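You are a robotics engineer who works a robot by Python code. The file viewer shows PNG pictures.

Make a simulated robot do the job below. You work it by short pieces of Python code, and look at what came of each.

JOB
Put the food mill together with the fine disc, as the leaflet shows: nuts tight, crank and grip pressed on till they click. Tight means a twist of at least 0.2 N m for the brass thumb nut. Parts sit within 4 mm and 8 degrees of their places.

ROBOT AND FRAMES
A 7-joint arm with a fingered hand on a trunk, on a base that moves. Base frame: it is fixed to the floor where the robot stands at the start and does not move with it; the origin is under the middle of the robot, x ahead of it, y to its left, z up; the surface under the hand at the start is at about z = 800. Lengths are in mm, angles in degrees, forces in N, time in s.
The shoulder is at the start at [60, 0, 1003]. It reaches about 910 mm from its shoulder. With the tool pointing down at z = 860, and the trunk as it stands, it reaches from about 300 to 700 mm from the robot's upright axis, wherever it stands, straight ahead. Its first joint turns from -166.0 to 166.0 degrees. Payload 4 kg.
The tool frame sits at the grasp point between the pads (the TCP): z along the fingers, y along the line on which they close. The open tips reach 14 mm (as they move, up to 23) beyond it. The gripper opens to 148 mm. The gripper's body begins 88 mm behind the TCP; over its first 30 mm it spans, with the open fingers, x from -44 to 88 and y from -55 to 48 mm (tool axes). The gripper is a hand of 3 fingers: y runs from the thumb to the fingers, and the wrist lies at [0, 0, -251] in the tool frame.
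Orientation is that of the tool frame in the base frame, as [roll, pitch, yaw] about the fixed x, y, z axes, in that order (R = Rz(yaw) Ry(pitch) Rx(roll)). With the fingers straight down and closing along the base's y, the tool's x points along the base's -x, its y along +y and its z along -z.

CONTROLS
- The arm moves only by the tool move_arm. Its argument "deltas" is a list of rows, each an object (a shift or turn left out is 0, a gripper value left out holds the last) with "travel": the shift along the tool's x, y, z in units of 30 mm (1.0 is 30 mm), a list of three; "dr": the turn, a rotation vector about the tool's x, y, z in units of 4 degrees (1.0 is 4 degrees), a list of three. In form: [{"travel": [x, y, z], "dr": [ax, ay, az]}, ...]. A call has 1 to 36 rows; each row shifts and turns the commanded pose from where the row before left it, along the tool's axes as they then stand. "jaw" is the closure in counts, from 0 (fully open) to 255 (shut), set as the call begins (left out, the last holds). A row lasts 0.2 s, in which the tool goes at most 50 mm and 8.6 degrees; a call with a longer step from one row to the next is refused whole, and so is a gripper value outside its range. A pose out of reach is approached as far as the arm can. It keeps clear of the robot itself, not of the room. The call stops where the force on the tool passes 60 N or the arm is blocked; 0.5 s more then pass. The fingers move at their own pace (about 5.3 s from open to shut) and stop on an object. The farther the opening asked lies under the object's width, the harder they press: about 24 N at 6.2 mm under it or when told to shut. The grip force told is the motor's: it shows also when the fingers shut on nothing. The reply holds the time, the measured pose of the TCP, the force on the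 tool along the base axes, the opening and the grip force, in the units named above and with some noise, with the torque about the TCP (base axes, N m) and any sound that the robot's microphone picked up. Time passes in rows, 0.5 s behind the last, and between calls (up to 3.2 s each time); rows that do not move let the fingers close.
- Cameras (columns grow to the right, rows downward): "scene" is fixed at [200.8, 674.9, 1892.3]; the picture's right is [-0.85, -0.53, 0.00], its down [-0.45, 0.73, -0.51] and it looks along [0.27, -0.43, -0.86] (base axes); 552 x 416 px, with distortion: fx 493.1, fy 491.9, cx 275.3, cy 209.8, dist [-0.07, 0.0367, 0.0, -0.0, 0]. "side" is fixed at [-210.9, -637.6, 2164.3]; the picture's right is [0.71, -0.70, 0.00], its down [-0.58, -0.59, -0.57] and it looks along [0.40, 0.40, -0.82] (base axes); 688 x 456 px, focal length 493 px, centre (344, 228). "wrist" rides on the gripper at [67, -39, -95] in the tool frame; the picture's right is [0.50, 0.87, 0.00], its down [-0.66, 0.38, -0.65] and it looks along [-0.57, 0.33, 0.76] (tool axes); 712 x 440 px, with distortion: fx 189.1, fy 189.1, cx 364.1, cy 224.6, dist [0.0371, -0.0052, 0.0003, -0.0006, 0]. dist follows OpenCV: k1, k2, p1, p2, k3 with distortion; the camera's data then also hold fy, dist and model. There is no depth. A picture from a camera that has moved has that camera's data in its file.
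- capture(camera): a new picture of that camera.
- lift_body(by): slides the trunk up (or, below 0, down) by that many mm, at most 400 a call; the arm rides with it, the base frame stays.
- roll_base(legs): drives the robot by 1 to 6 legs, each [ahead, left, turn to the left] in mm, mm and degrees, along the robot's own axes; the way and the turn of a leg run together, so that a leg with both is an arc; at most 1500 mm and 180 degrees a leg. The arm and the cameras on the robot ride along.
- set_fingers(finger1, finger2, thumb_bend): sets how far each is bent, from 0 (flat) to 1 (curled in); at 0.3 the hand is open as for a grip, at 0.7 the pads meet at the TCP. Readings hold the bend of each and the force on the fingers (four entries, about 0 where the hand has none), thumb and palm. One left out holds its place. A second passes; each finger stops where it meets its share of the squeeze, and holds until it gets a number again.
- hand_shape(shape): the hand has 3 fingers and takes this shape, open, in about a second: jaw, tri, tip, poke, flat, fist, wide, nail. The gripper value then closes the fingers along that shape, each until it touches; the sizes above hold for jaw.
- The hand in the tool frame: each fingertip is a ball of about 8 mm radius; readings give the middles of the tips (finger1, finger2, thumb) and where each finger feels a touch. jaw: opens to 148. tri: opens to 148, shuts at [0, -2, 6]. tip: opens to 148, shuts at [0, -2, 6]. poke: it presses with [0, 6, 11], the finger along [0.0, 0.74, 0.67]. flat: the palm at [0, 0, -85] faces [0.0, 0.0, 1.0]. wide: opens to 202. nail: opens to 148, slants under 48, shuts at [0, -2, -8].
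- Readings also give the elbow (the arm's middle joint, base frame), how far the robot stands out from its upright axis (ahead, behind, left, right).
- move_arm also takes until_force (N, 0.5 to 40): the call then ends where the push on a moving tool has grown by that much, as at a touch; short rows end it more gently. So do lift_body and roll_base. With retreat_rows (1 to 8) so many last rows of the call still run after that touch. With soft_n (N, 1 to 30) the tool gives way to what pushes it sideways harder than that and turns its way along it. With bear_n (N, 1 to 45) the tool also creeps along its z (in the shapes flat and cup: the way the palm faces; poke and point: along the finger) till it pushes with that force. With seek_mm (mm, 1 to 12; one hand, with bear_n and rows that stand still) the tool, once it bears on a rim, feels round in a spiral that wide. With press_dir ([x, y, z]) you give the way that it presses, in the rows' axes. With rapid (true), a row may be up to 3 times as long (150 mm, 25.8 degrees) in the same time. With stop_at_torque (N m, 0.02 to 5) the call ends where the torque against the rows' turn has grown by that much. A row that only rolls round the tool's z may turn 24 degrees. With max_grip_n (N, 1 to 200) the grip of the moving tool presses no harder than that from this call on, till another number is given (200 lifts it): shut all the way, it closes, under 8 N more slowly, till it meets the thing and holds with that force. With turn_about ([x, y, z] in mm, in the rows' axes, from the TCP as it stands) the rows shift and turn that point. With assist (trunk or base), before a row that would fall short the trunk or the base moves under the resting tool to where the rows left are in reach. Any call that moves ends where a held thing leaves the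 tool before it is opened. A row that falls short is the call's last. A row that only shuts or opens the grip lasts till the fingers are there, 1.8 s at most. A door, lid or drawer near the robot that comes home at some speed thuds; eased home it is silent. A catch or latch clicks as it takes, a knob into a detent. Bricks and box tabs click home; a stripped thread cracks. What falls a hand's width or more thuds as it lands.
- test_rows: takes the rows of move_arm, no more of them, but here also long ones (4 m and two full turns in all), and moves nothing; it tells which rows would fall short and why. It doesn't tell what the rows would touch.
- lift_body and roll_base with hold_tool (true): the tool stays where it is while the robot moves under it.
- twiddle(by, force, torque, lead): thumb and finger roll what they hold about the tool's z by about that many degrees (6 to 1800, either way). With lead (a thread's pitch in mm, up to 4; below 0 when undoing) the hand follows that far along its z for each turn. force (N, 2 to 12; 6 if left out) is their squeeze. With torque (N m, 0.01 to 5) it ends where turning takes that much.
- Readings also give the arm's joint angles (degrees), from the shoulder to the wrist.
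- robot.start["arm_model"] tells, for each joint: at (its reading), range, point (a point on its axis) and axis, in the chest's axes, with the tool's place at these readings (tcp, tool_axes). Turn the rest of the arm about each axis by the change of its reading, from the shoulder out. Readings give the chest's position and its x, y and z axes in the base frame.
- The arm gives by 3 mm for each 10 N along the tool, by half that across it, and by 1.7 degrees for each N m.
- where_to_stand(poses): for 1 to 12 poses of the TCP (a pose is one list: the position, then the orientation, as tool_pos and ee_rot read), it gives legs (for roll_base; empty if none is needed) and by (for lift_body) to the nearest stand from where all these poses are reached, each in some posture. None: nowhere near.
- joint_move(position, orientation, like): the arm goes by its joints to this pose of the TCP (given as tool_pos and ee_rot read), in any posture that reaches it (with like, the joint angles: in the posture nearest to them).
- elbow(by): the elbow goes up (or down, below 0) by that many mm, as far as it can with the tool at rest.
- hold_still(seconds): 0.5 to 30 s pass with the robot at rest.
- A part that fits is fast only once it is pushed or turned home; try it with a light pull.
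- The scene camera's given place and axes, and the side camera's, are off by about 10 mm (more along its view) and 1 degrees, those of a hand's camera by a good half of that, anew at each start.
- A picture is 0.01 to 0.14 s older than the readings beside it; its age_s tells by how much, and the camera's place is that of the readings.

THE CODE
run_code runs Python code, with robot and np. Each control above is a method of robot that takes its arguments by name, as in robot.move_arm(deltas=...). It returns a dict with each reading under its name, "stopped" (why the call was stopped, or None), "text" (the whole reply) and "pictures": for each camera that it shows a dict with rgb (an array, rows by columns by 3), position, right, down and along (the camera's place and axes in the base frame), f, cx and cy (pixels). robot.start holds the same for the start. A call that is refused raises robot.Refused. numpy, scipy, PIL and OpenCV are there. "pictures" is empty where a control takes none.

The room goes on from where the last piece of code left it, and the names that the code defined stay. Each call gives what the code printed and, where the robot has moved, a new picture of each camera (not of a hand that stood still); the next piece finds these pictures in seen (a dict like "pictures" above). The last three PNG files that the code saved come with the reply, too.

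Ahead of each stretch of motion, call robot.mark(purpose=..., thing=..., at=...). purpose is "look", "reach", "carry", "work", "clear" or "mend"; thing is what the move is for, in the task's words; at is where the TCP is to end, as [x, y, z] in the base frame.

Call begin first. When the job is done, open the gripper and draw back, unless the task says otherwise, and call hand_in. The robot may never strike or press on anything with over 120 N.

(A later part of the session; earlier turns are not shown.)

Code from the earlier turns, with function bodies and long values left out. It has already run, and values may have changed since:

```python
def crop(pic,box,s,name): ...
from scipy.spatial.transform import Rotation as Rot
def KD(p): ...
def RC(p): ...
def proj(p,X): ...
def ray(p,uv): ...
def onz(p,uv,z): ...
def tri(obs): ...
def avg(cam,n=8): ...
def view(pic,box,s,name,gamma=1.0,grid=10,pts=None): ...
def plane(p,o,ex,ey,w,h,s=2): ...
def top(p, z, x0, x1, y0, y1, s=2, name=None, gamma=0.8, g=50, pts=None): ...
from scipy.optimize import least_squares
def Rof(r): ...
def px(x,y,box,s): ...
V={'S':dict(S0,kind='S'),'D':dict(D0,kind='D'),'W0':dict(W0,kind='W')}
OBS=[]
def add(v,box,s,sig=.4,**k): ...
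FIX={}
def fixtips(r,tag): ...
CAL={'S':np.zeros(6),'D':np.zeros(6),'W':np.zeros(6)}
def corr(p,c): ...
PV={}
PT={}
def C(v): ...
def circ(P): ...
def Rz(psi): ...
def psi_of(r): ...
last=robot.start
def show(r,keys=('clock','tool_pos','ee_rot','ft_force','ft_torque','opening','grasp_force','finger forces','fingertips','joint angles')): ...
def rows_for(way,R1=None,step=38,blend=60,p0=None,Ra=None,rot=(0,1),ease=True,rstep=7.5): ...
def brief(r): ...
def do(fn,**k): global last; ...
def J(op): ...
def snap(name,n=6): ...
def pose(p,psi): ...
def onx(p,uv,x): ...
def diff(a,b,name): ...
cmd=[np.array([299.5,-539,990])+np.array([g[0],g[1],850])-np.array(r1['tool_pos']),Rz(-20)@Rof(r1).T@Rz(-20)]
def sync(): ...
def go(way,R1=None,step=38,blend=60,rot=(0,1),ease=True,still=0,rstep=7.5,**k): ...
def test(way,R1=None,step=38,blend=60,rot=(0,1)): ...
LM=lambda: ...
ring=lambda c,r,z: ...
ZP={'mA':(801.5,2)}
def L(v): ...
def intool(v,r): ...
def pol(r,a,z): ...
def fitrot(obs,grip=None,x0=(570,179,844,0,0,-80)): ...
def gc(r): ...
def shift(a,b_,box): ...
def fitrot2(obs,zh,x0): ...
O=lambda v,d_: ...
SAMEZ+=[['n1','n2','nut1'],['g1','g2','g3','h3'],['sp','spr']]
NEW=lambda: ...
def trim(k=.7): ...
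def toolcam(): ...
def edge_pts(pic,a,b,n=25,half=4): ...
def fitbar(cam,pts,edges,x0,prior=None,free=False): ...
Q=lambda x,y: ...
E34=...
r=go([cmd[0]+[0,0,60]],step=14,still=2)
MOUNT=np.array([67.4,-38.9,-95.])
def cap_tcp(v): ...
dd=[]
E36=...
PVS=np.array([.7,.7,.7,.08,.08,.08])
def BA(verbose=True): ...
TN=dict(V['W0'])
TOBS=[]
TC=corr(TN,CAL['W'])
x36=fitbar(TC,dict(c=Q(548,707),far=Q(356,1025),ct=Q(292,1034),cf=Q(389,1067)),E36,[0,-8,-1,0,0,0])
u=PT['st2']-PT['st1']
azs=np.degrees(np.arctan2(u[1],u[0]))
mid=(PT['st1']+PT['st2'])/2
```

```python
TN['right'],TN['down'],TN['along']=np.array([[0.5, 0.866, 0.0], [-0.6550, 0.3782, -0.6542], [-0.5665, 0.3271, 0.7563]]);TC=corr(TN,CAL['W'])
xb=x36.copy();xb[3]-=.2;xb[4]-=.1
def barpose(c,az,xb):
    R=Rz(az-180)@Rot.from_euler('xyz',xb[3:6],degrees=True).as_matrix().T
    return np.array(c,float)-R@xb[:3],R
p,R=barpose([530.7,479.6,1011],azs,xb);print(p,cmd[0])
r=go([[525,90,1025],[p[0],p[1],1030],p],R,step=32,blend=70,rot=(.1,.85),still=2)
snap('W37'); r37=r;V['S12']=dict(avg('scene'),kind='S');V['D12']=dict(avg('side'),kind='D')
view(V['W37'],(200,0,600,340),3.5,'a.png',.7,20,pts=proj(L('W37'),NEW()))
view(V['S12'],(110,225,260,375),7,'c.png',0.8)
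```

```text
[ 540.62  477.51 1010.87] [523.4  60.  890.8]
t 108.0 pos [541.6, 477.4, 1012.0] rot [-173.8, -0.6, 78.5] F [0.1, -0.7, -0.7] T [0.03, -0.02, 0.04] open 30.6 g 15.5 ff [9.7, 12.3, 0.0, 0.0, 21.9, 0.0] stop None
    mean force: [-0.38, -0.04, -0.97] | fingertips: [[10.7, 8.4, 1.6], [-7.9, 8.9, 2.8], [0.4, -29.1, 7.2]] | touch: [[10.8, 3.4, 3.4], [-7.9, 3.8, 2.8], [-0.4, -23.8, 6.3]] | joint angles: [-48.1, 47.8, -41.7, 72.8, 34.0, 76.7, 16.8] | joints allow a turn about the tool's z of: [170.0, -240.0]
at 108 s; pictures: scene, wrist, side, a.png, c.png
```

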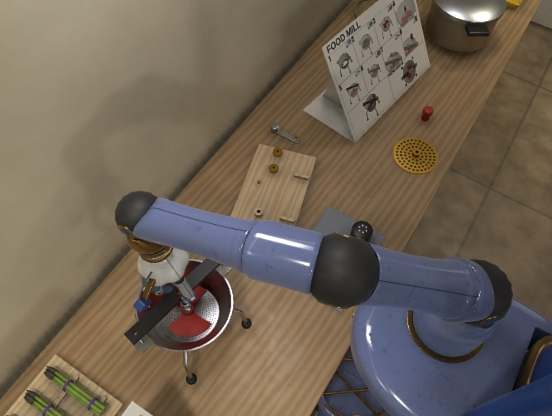

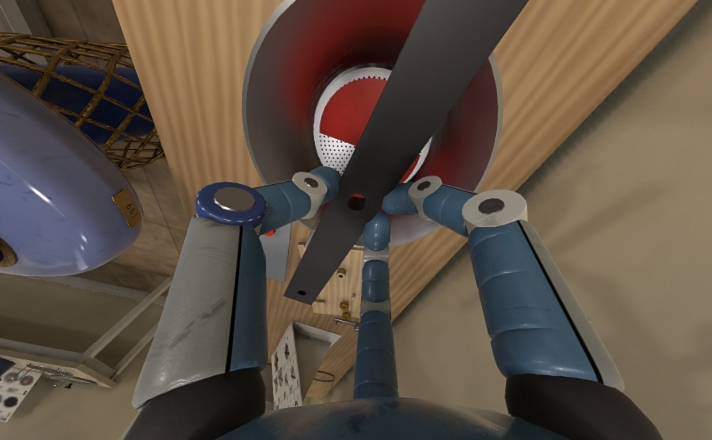

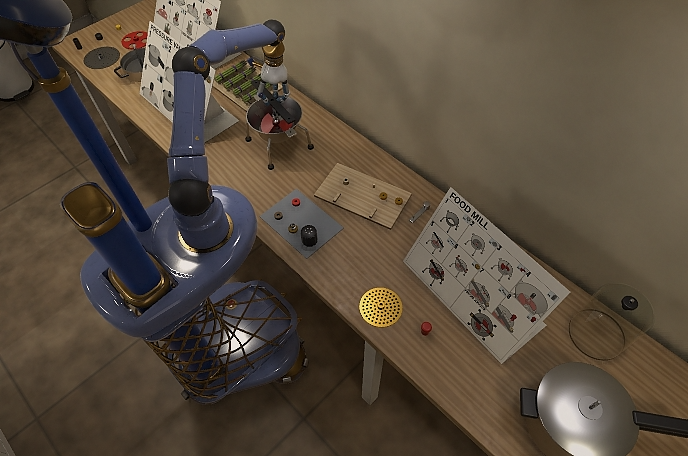

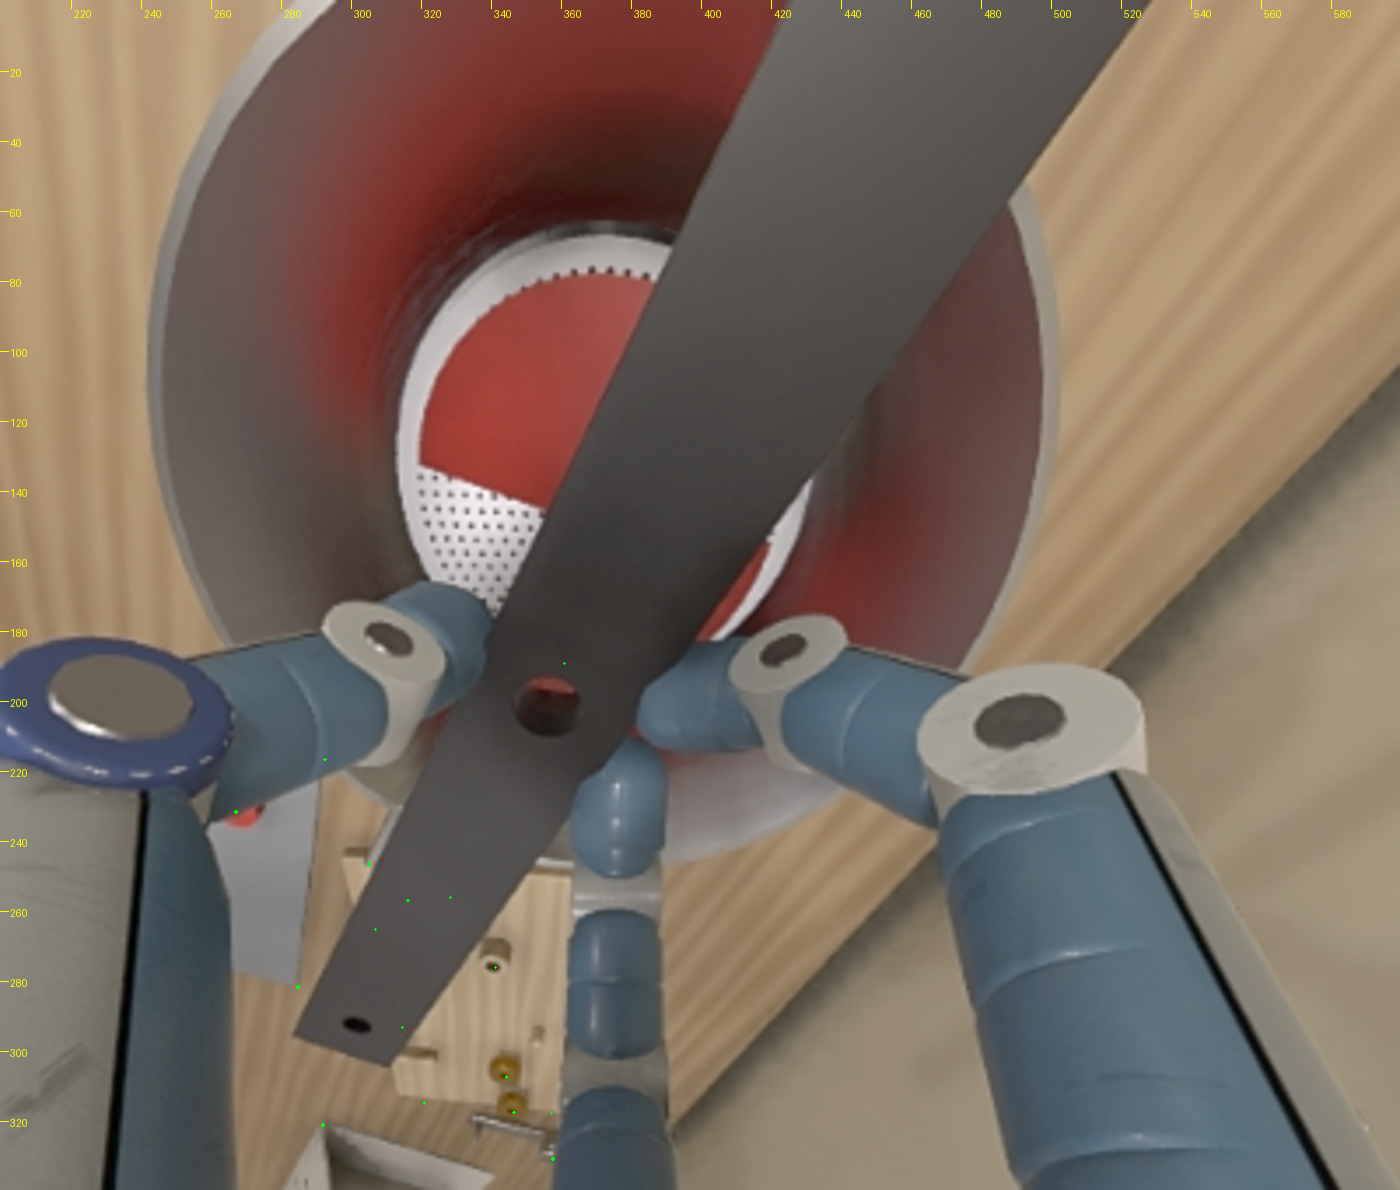

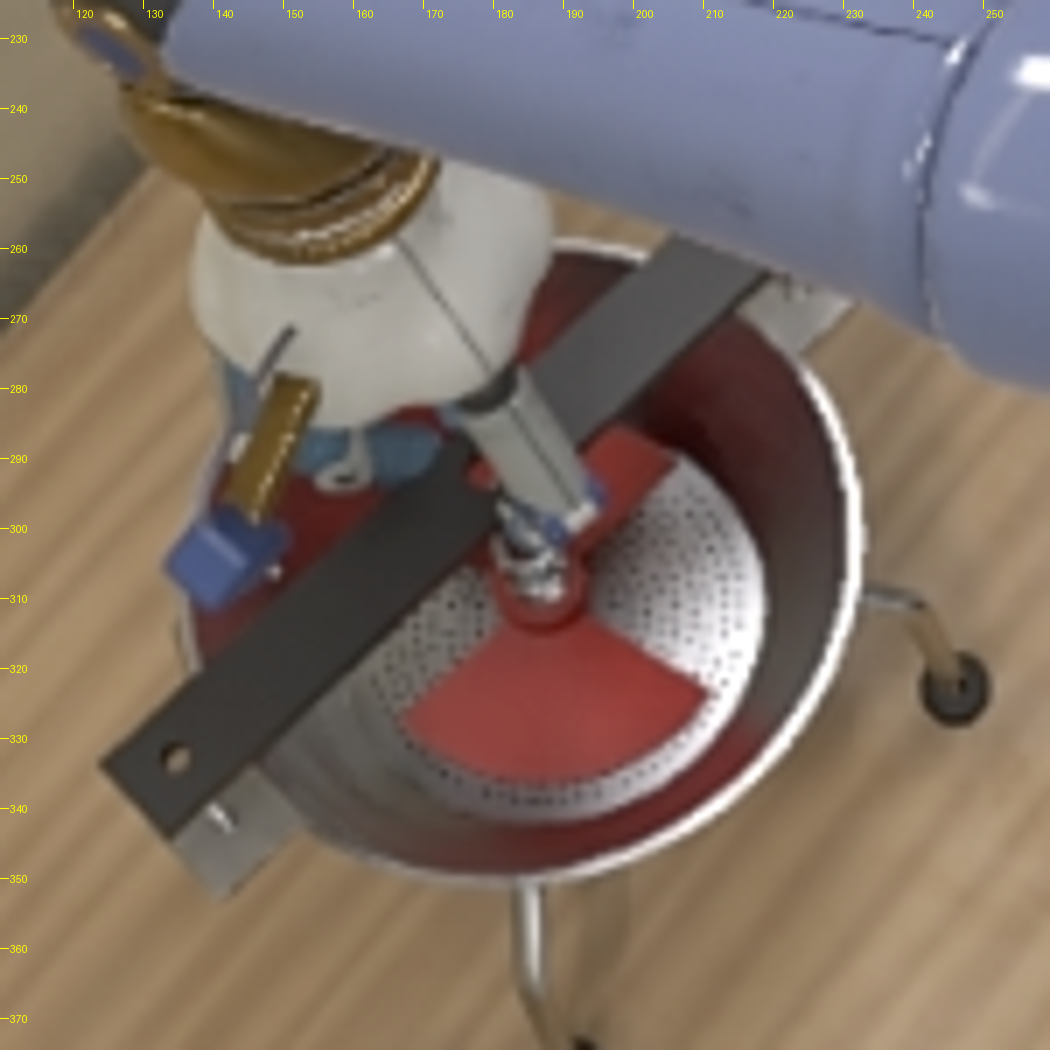

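```python
def t2w(v,P):
    w=L(v);M=RC(w).T@RC(TC);return w['position']+(np.array(P)-TC['position'])@M.T
Rb=Rot.from_euler('xyz',xb[3:6],degrees=True).as_matrix()
holes=np.array([xb[:3]+Rb@[k,0,0] for k in(-112.3,0,112.3)])
print(t2w('W37',holes))
w=L('W37')
print('rim',circ([onz(w,Q(x_,y),947.9) for x_,y in [(162,380),(336,0),(240,645),(1043,400),(1008,200),(958,670),(215,155)]]))
print('dots',circ([onz(w,Q(x_,y),881) for x_,y in [(421,477),(423,511),(440,559),(610,268),(540,284),(646,274),(770,538)]]))
s=C('S');print(onz(s,px(174,757,(110,225),7),1011),PT['st2'],onz(s,px(162,755,(120,245),8),968.7))
```

```text
[[ 510.87  368.96 1011.85]
 [ 530.17  479.59 1011.75]
 [ 549.47  590.22 1011.65]]
rim (array([530. , 480.5]), np.float64(96.98), np.float64(0.29))
dots (array([529.58, 478.63]), np.float64(57.58), np.float64(0.36))
[ 550.49  591.1  1011.  ] [550.1  591.17 968.79] [550.2  590.64 968.7 ]
at 108 s; pictures: none, as the robot has not moved
```

```python
p=cmd[0].copy()
r=go([p+[.2,0,-20],p+[.1,.6,-35],p+[.1,.6,-60]],step=4,blend=3,ease=False,until_force=4)
snap('W38'); r38=r;V['S13']=dict(avg('scene'),kind='S')
view(V['W38'],(200,0,600,340),3.5,'a.png',.7,20,pts=proj(L('W38'),NEW()))
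view(V['S13'],(110,225,260,375),7,'c.png',0.8)
```

```text
t 112.0 pos [542.0, 476.3, 955.7] rot [-173.8, -0.7, 78.5] F [0.3, 0.2, 0.9] T [-0.01, 0.02, -0.02] open 31.0 g 15.9 ff [10.0, 12.1, 0.0, 0.0, 22.2, 0.1] stop stopped in row 16: the force on the tool changed by as much as was asked; the commanded pose now lies on the row's line, as far along as the tool got
    fingertips: [[10.7, 8.4, 1.6], [-7.9, 8.9, 2.8], [0.4, -29.1, 7.2]] | touch: [[10.7, 3.5, 1.4], [-8.5, 4.2, 3.8], [-0.1, -24.6, 6.3]] | joint angles: [-47.2, 51.4, -39.0, 76.1, 35.6, 69.9, 15.1] | joints allow a turn about the tool's z of: [170.0, -240.0] | stopped in row 16: the force on the tool changed by as much as was asked; the commanded pose now lies on the row's line, as far along as the tool got
at 112 s; pictures: scene, wrist, side, a.png, c.png
```

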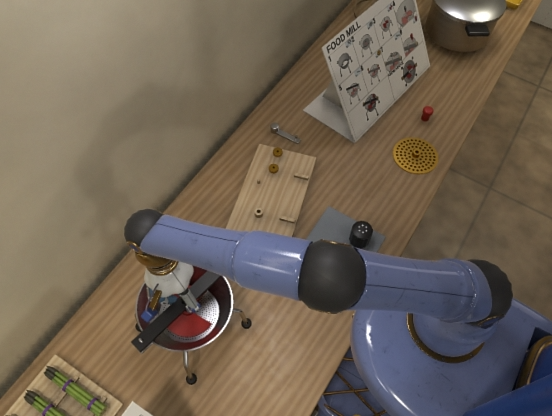

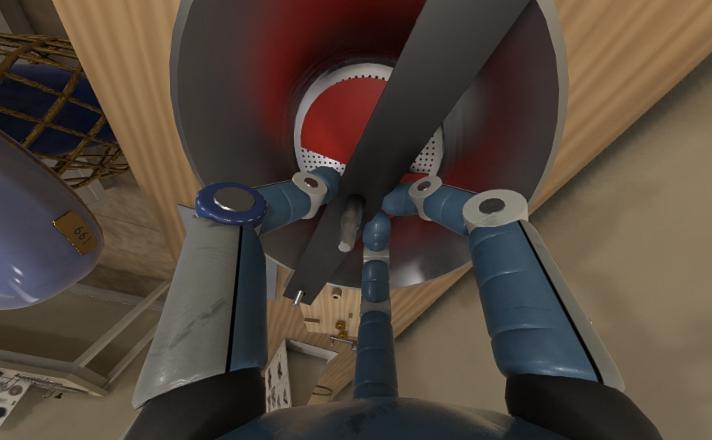

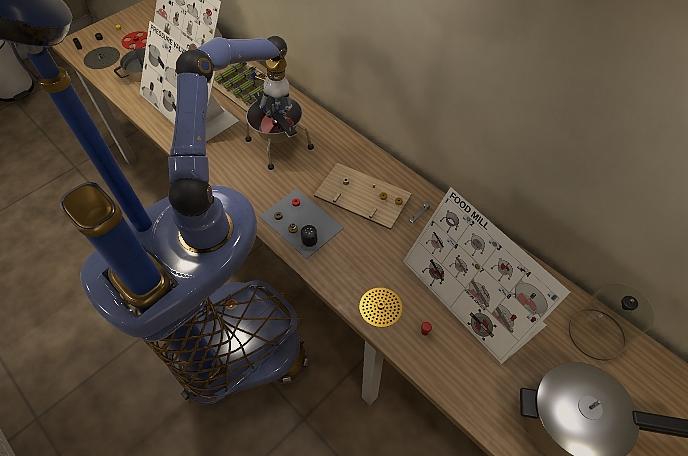

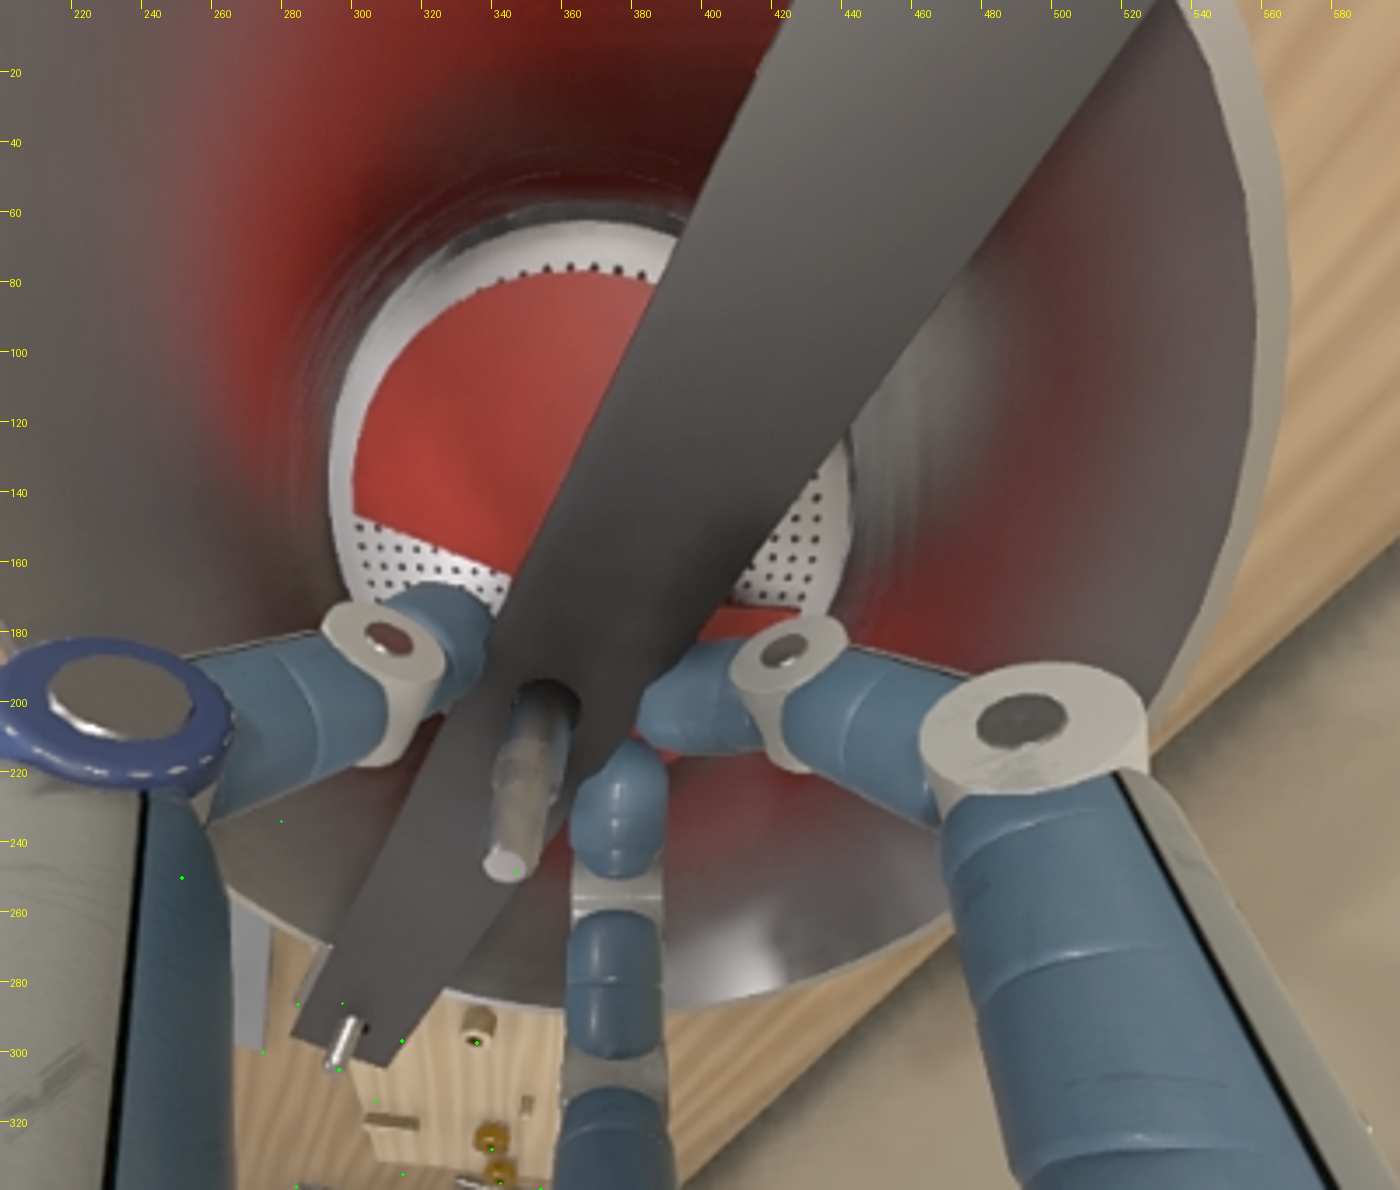

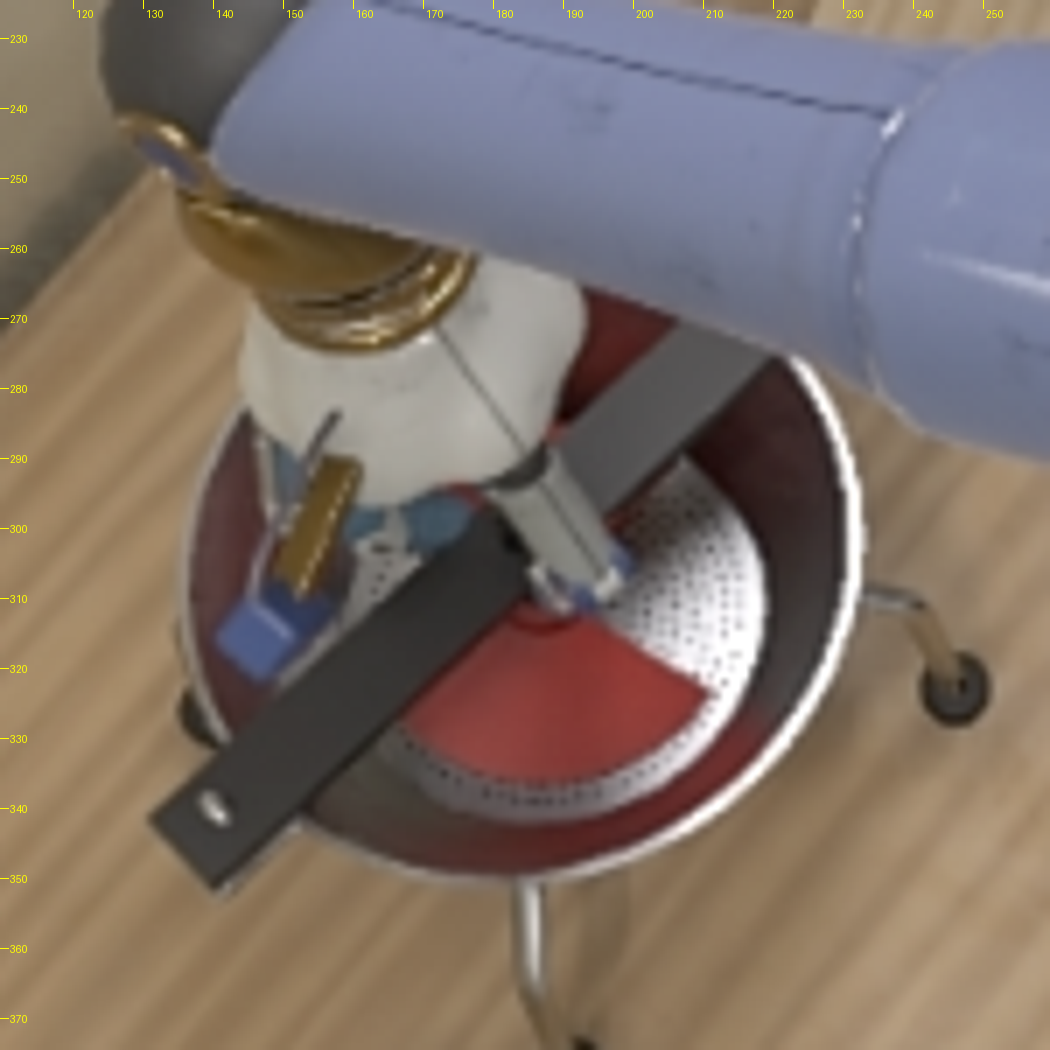

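```python
def meanpos(r,v): 
    V[v]['avg']=1; e=cap_tcp(v)[0]-r['tool_pos']; V[v]['position']=V[v]['position']-e/2; return np.array(r['tool_pos'])+e/2
def snap(name,n=6):
    V[name]=dict(avg('wrist',n),kind='W'); V[name]['tcp']=meanpos(last,name); print('   ',name,'tcp',V[name]['tcp'],'cmd',cmd[0]); return V[name]
m=meanpos(r38,'W38'); cmd[0]=np.array([p[0]+.1,p[1]+.6,m[2]-.7]); cmd[1]=R
robot.mark(purpose='clear',thing='bridge',at=[536,478,1025])
r=do(robot.move_arm,deltas=[{}]*5,jaw=J(60))
if max(r['finger forces'])<.5:
    snap('W39')
    r=go([[536,478,1025]],Rz(-92),step=28)
    snap('W40')
    n2=PT['n2']
    robot.mark(purpose='reach',thing='brass thumb nut',at=[n2[0],n2[1],823.5])
    r=go([[555,320,1025],[n2[0],n2[1]+20,940],[n2[0],n2[1],858]],Rz(0),step=42,blend=100,jaw=J(46))
    snap('W41'); r41=r; V['S14']=dict(avg('scene'),kind='S'); V['D14']=dict(avg('side'),kind='D')
    view(V['W41'],(200,60,550,300),4,'a.png',.7,20,pts=proj(L('W41'),NEW()))
    view(V['W40'],(200,0,600,340),3,'b.png',.7,20,pts=proj(L('W40'),NEW()))
    view(V['S14'],(120,245,270,395),6,'c.png',0.8)
```

```text
t 114.1 pos [542.1, 476.5, 955.5] rot [-173.8, -0.7, 78.5] F [-0.3, 0.1, -0.7] T [0.0, -0.01, 0.0] open 59.3 g 0.0 ff [0.1, 0.1, 0.0, 0.0, 0.0, 0.0] stop None
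    mean force: [0.05, 0.08, 0.01] | fingertips: [[32.4, 19.1, 5.8], [-32.2, 19.6, 6.1], [0.5, -38.3, 6.4]] | joint angles: [-47.2, 51.4, -39.0, 76.0, 35.6, 69.9, 15.1] | joints allow a turn about the tool's z of: [170.0, -240.0]
    W39 tcp [541.1  476.93 955.44] cmd [540.72 478.11 954.94]
t 115.4 pos [534.3, 478.3, 1026.5] rot [-179.7, -0.1, 87.7] F [0.6, 0.1, -0.4] T [0.02, 0.02, 0.03] open 59.3 g 0.1 ff [0.0, 0.0, 0.0, 0.1, 0.0, 0.0] stop None
    fingertips: [[32.4, 19.1, 5.8], [-32.2, 19.6, 6.1], [0.5, -38.3, 6.4]] | joint angles: [-52.1, 42.0, -41.2, 79.3, 28.3, 69.3, 10.7] | joints allow a turn about the tool's z of: [180.0, -230.0]
    W40 tcp [ 534.38  477.8  1026.85] cmd [ 536.  478. 1025.]
t 118.9 pos [609.2, 18.0, 860.4] rot [179.8, -0.2, 180.0] F [0.0, 0.0, 0.2] T [0.01, 0.02, -0.01] open 45.1 g 0.0 ff [0.0, 0.0, 0.0, 0.0, 0.0, 0.0] stop None
    fingertips: [[27.1, 15.1, 5.6], [-25.8, 15.1, 6.8], [-0.1, -29.6, 6.2]] | joint angles: [11.7, 61.1, -18.9, 66.7, 20.2, 55.6, -122.6] | joints allow a turn about the tool's z of: [310.0, -80.0]
    W41 tcp [608.68  17.82 859.5 ] cmd [609.11  17.79 858.  ]
at 119 s; pictures: scene, wrist, side, a.png, b.png, c.png
```

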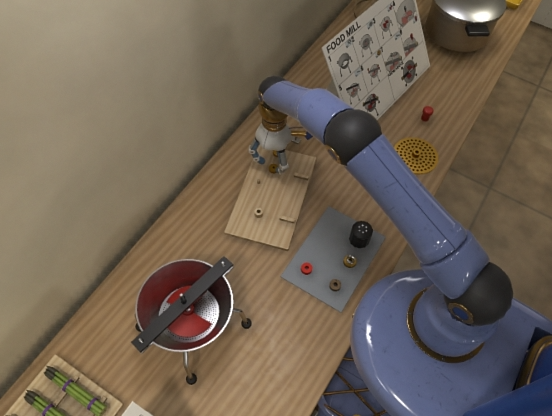

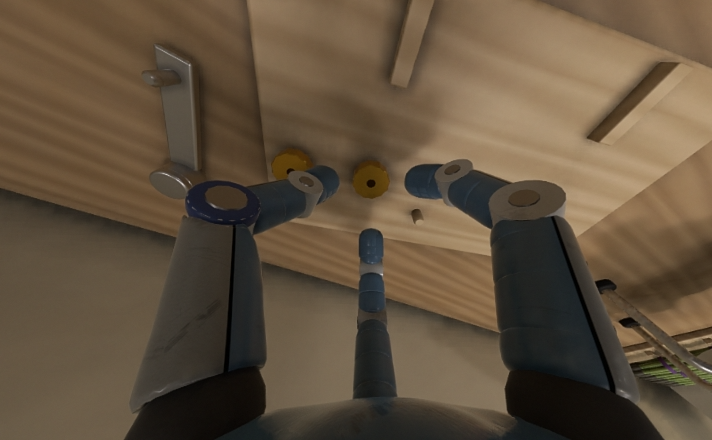

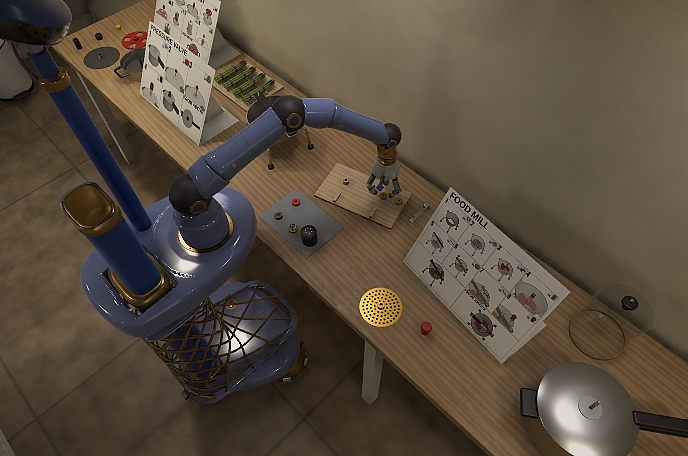

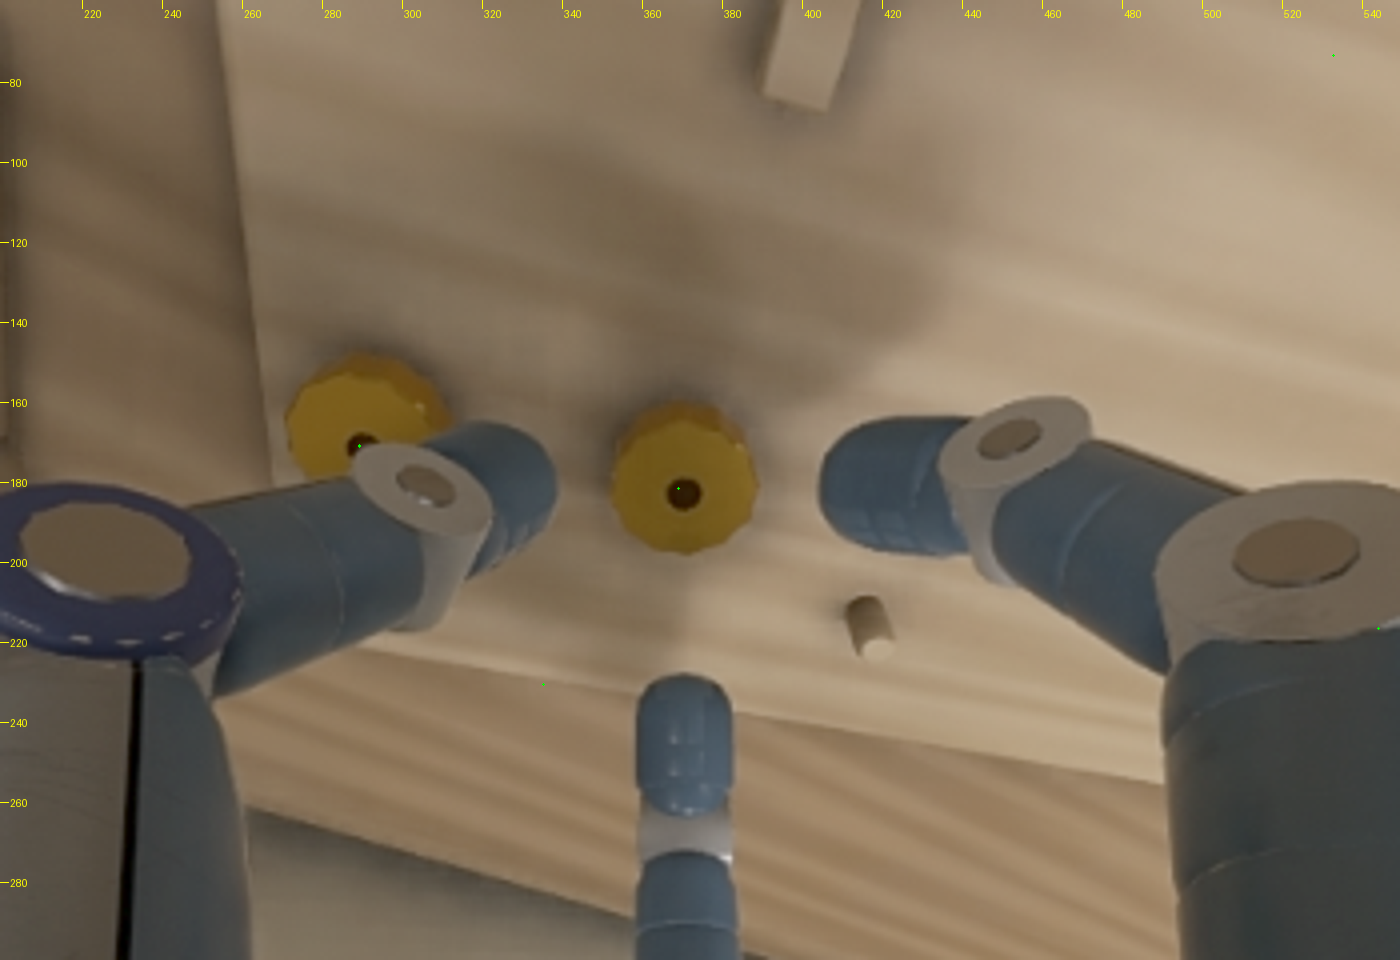

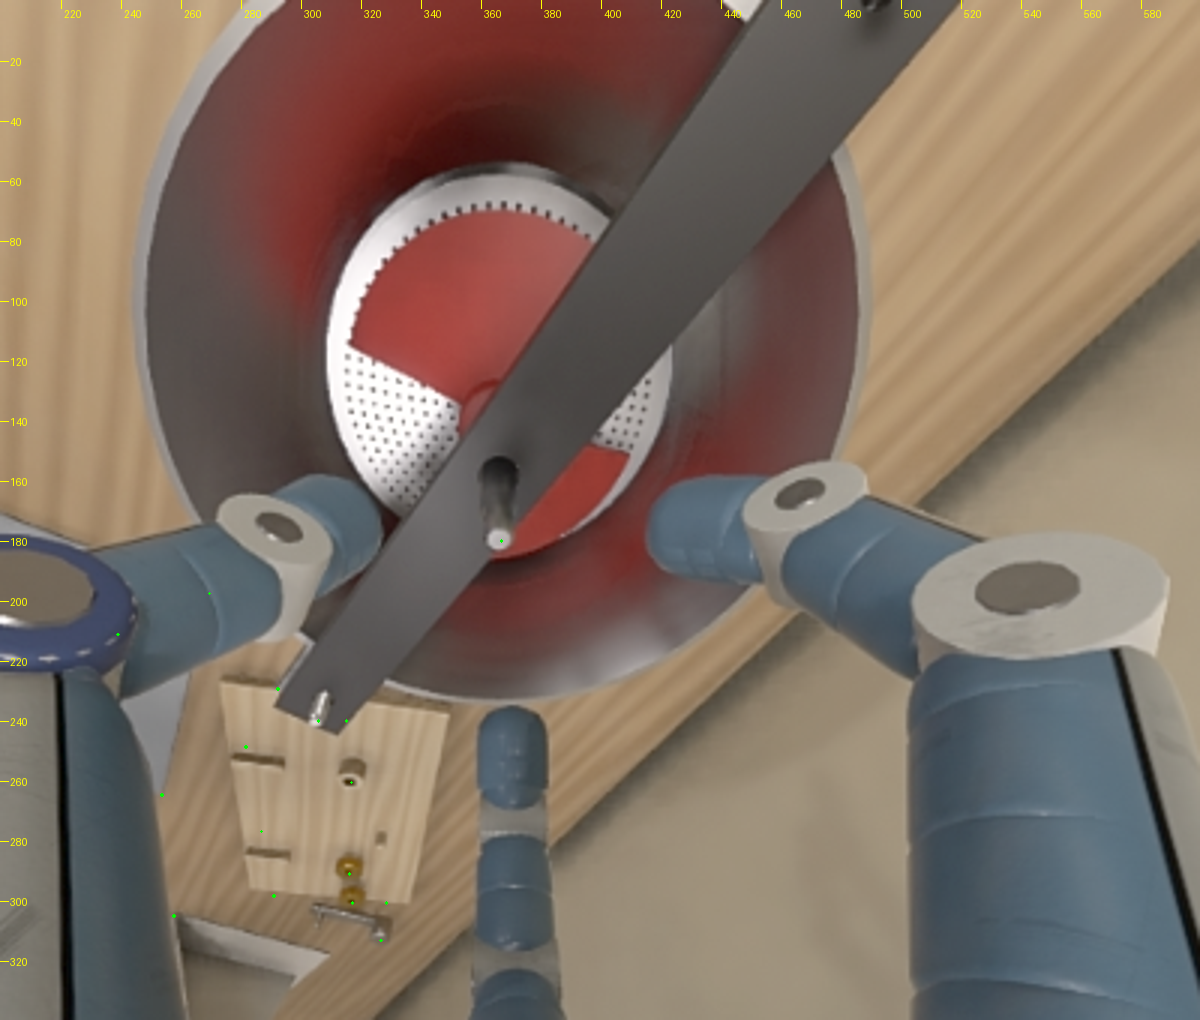

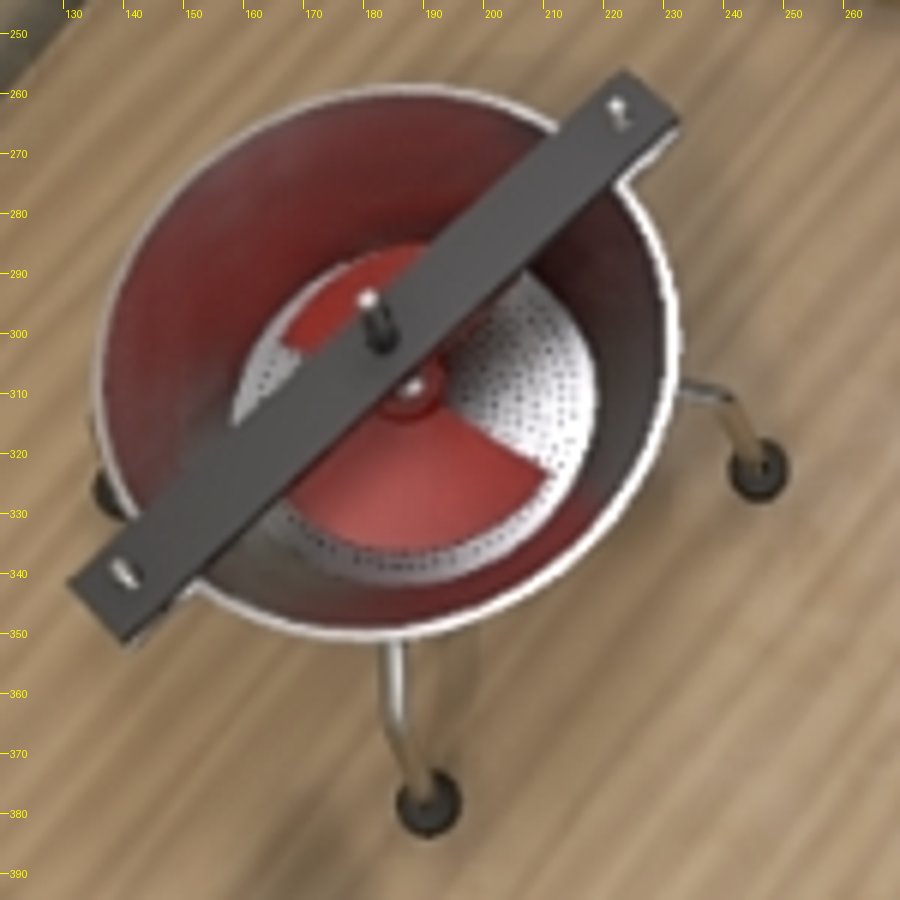

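```python
def height(v,a,b_,z):
    w=L(v);q=onz(w,a,z);zs=np.arange(z-40,z,.25);e=[np.linalg.norm(onz(w,b_,k)[:2]-q[:2]) for k in zs];return q,zs[np.argmin(e)],min(e)
print(height('W34',px(686,983,(200,0),3.5),px(684,947,(200,0),3.5),823.9),height('W14',px(378,163,(0,0),2.2),px(406,160,(0,0),2.2),823.9),height('W41',px(682,418,(200,60),4),px(681,402,(200,60),4),823.9))
add('W41',(200,60),4,.5,n2=(684,494))
q=onz(L('W41'),px(684,494,(200,60),4),823.9);print(q)
def aim(v,target): return cmd[0]+np.array(target,float)-V[v]['tcp']
r=go([aim('W41',[q[0],q[1],824.3])],step=12)
snap('W42'); r42=r
view(V['W42'],(280,130,470,280),6,'a.png',.7,pts=proj(TC,[[0,0,0],[0,0,6],[0,0,12]]))
```

```text
(array([600.11,  25.89, 823.9 ]), np.float64(813.15), np.float64(0.7886666380595827)) (array([605.26,  52.8 , 823.9 ]), np.float64(813.4), np.float64(0.2703479050871051)) (array([597.4 ,  11.58, 823.9 ]), np.float64(816.9), np.float64(0.030807412234545088))
[609.77  19.39 823.9 ]
t 120.1 pos [610.0, 20.4, 826.0] rot [179.8, -0.1, 179.9] F [-1.0, 0.1, 8.9] T [0.02, 0.0, 0.02] open 45.8 g 0.2 ff [3.7, 2.6, 0.0, 0.0, 2.5, 0.0] stop None
    fingertips: [[27.1, 15.1, 5.6], [-25.8, 15.1, 6.8], [-0.1, -29.6, 6.2]] | touch: [[25.7, 15.0, 14.7], [-25.9, 13.5, 15.3], [-0.7, -32.9, 15.0]] | joint angles: [12.2, 64.7, -17.8, 65.4, 20.4, 52.9, -122.3] | joints allow a turn about the tool's z of: [310.0, -80.0]
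    W42 tcp [609.85  19.74 826.27] cmd [610.2   19.36 822.8 ]
at 120 s; pictures: scene, wrist, side, a.png
```

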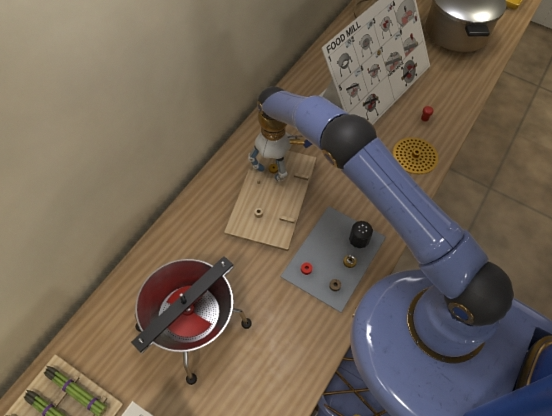

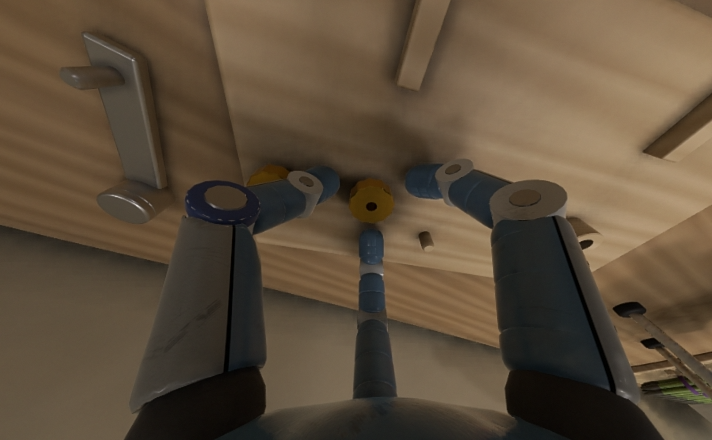

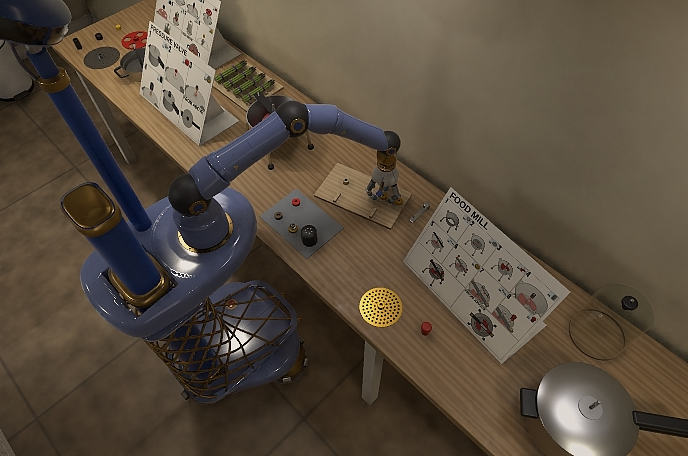

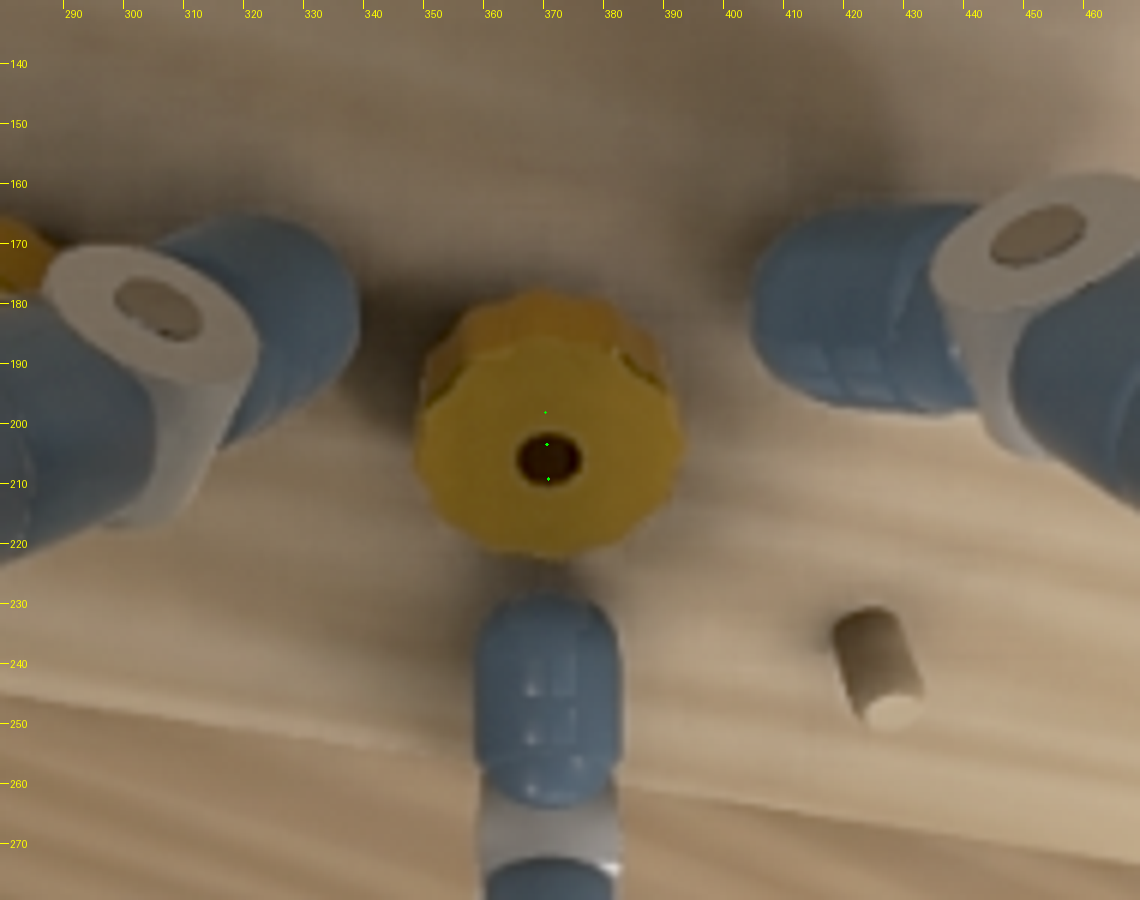

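```python
r=go([cmd[0]+[0,0,2.9]],still=7,jaw=255,max_grip_n=12)
snap('W43'); r43=r
view(V['W43'],(280,130,470,280),6,'a.png',.7,pts=proj(TC,[[0,0,0],[0,0,6],[0,0,12]]))
robot.mark(purpose='carry',thing='brass thumb nut',at=[511,370,984])
test([cmd[0]+[0,0,80],[530,300,1015],[511.3,369.8,1015],[511.3,369.8,995]],Rz(70),step=40,blend=80,rot=(.15,.85))
```

```text
t 122.2 pos [609.0, 19.1, 827.0] rot [179.9, -0.2, 179.9] F [0.2, 0.9, -0.3] T [-0.03, 0.0, 0.01] open 22.2 g 10.8 ff [8.7, 9.2, 0.0, 0.0, 8.6, 0.0] stop None
    mean force: [-0.18, -0.33, 1.19] | fingertips: [[16.4, 9.2, 5.1], [-17.6, 9.7, 4.8], [0.1, -16.7, 4.6]] | touch: [[11.3, 6.8, 5.4], [-11.6, 7.2, 5.2], [-2.6, -12.0, 5.1]] | joint angles: [12.2, 64.4, -17.8, 65.9, 20.3, 52.8, -122.3] | joints allow a turn about the tool's z of: [310.0, -80.0]
    W43 tcp [608.63  19.2  826.79] cmd [610.2   19.36 825.7 ]
16 every row is in reach
fingertips at the last pose, as now bent (base frame): [[497.0, 357.0, 991.0], [507.0, 388.0, 991.0], [527.0, 363.0, 991.0]]
at 122 s; pictures: scene, wrist, side, a.png
```

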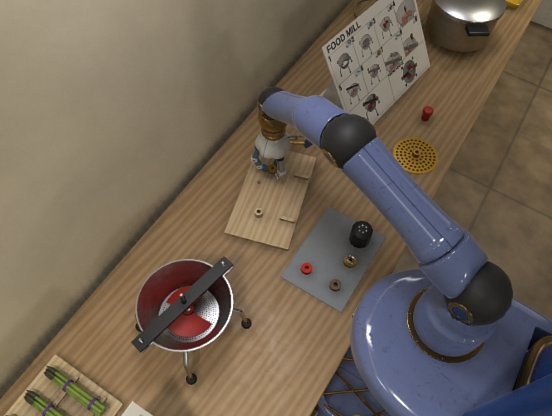

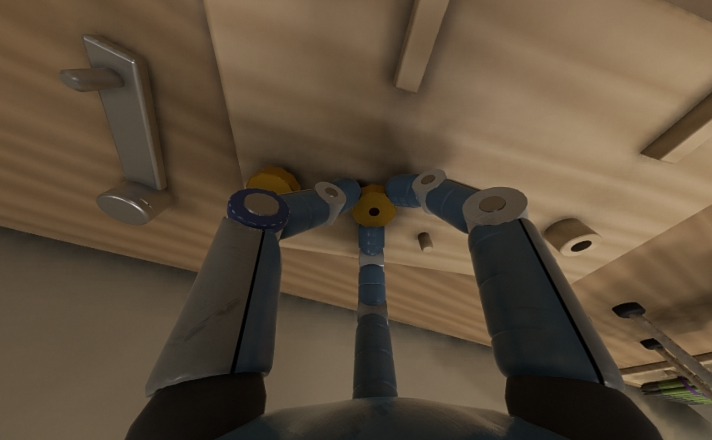

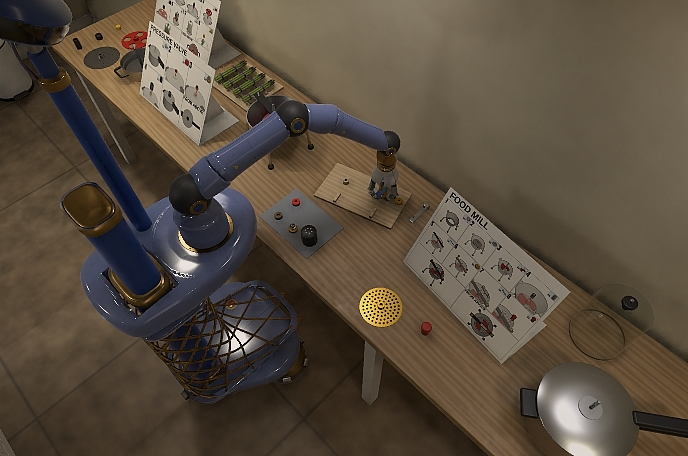

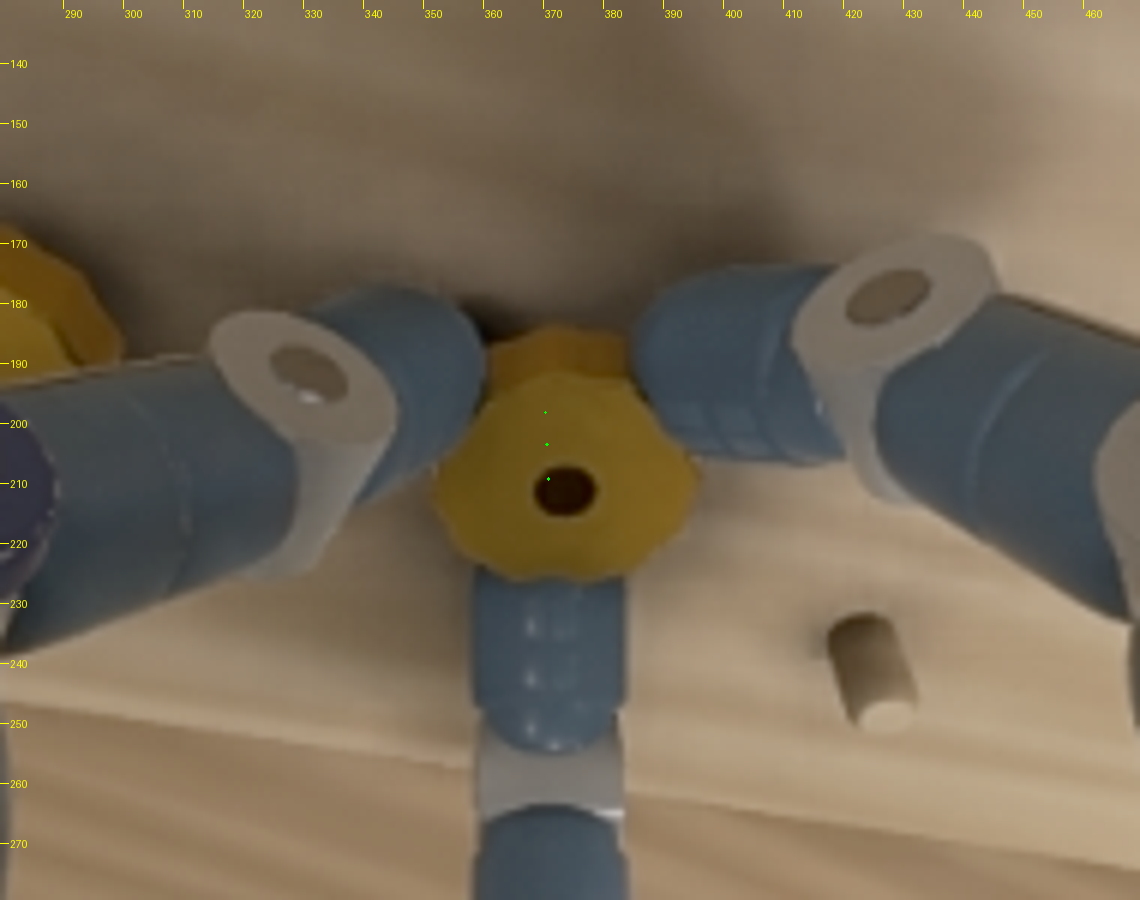

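```python
for z in (0,1,2,3): print(z,onz(TC,px(565,491,(280,130),6),z),np.linalg.norm(onz(TC,px(434,487,(280,130),6),z)-onz(TC,px(699,482,(280,130),6),z)),'| before',onz(TC,px(549,459,(280,130),6),z),np.linalg.norm(onz(TC,px(415,450,(280,130),6),z)-onz(TC,px(684,445,(280,130),6),z)))
nt=onz(TC,px(565,491,(280,130),6),2); R=Rz(70); p=np.array([511.3,369.8,0])-R@[nt[0],nt[1],0]
r=go([cmd[0]+[0,0,80],[530,300,1015],[p[0],p[1],1015],[p[0],p[1],1001]],R,step=40,blend=80,rot=(.15,.85))
snap('W44'); r44=r
view(V['W44'],(280,110,470,280),7,'a.png',.7,pts=proj(L('W44'),NEW()))
```

```text
0 [-0.45  2.24  0.  ] 26.544456340356213 | before [ 2.13 -1.19  0.  ] 26.251111407818087
1 [-1.08  2.67  1.  ] 26.834617882899945 | before [ 1.53 -0.8   1.  ] 26.538066351702156
2 [-1.7   3.09  2.  ] 27.124779425443695 | before [ 0.93 -0.41  2.  ] 26.82502129558623
3 [-2.33  3.52  3.  ] 27.414940967987434 | before [ 0.33 -0.02  3.  ] 27.1119762394703
t 125.8 pos [513.2, 365.9, 1003.8] rot [179.8, 0.0, -110.2] F [0.0, 0.0, -0.9] T [-0.01, 0.03, -0.03] open 22.4 g 12.7 ff [10.3, 11.4, 0.1, 0.0, 9.7, 0.0] stop None
    fingertips: [[14.9, 8.6, 4.5], [-17.6, 9.7, 4.8], [0.2, -15.8, 5.0]] | touch: [[9.7, 7.9, 4.4], [-11.6, 6.6, 4.7], [-2.0, -10.4, 5.6]] | joint angles: [-17.3, 27.7, -1.9, 98.0, 1.3, 54.4, -144.9] | joints allow a turn about the tool's z of: [360.0, -70.0]
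    W44 tcp [ 513.38  365.11 1003.6 ] cmd [ 513.62  367.14 1001.  ]
at 126 s; pictures: scene, wrist, side, a.png
```

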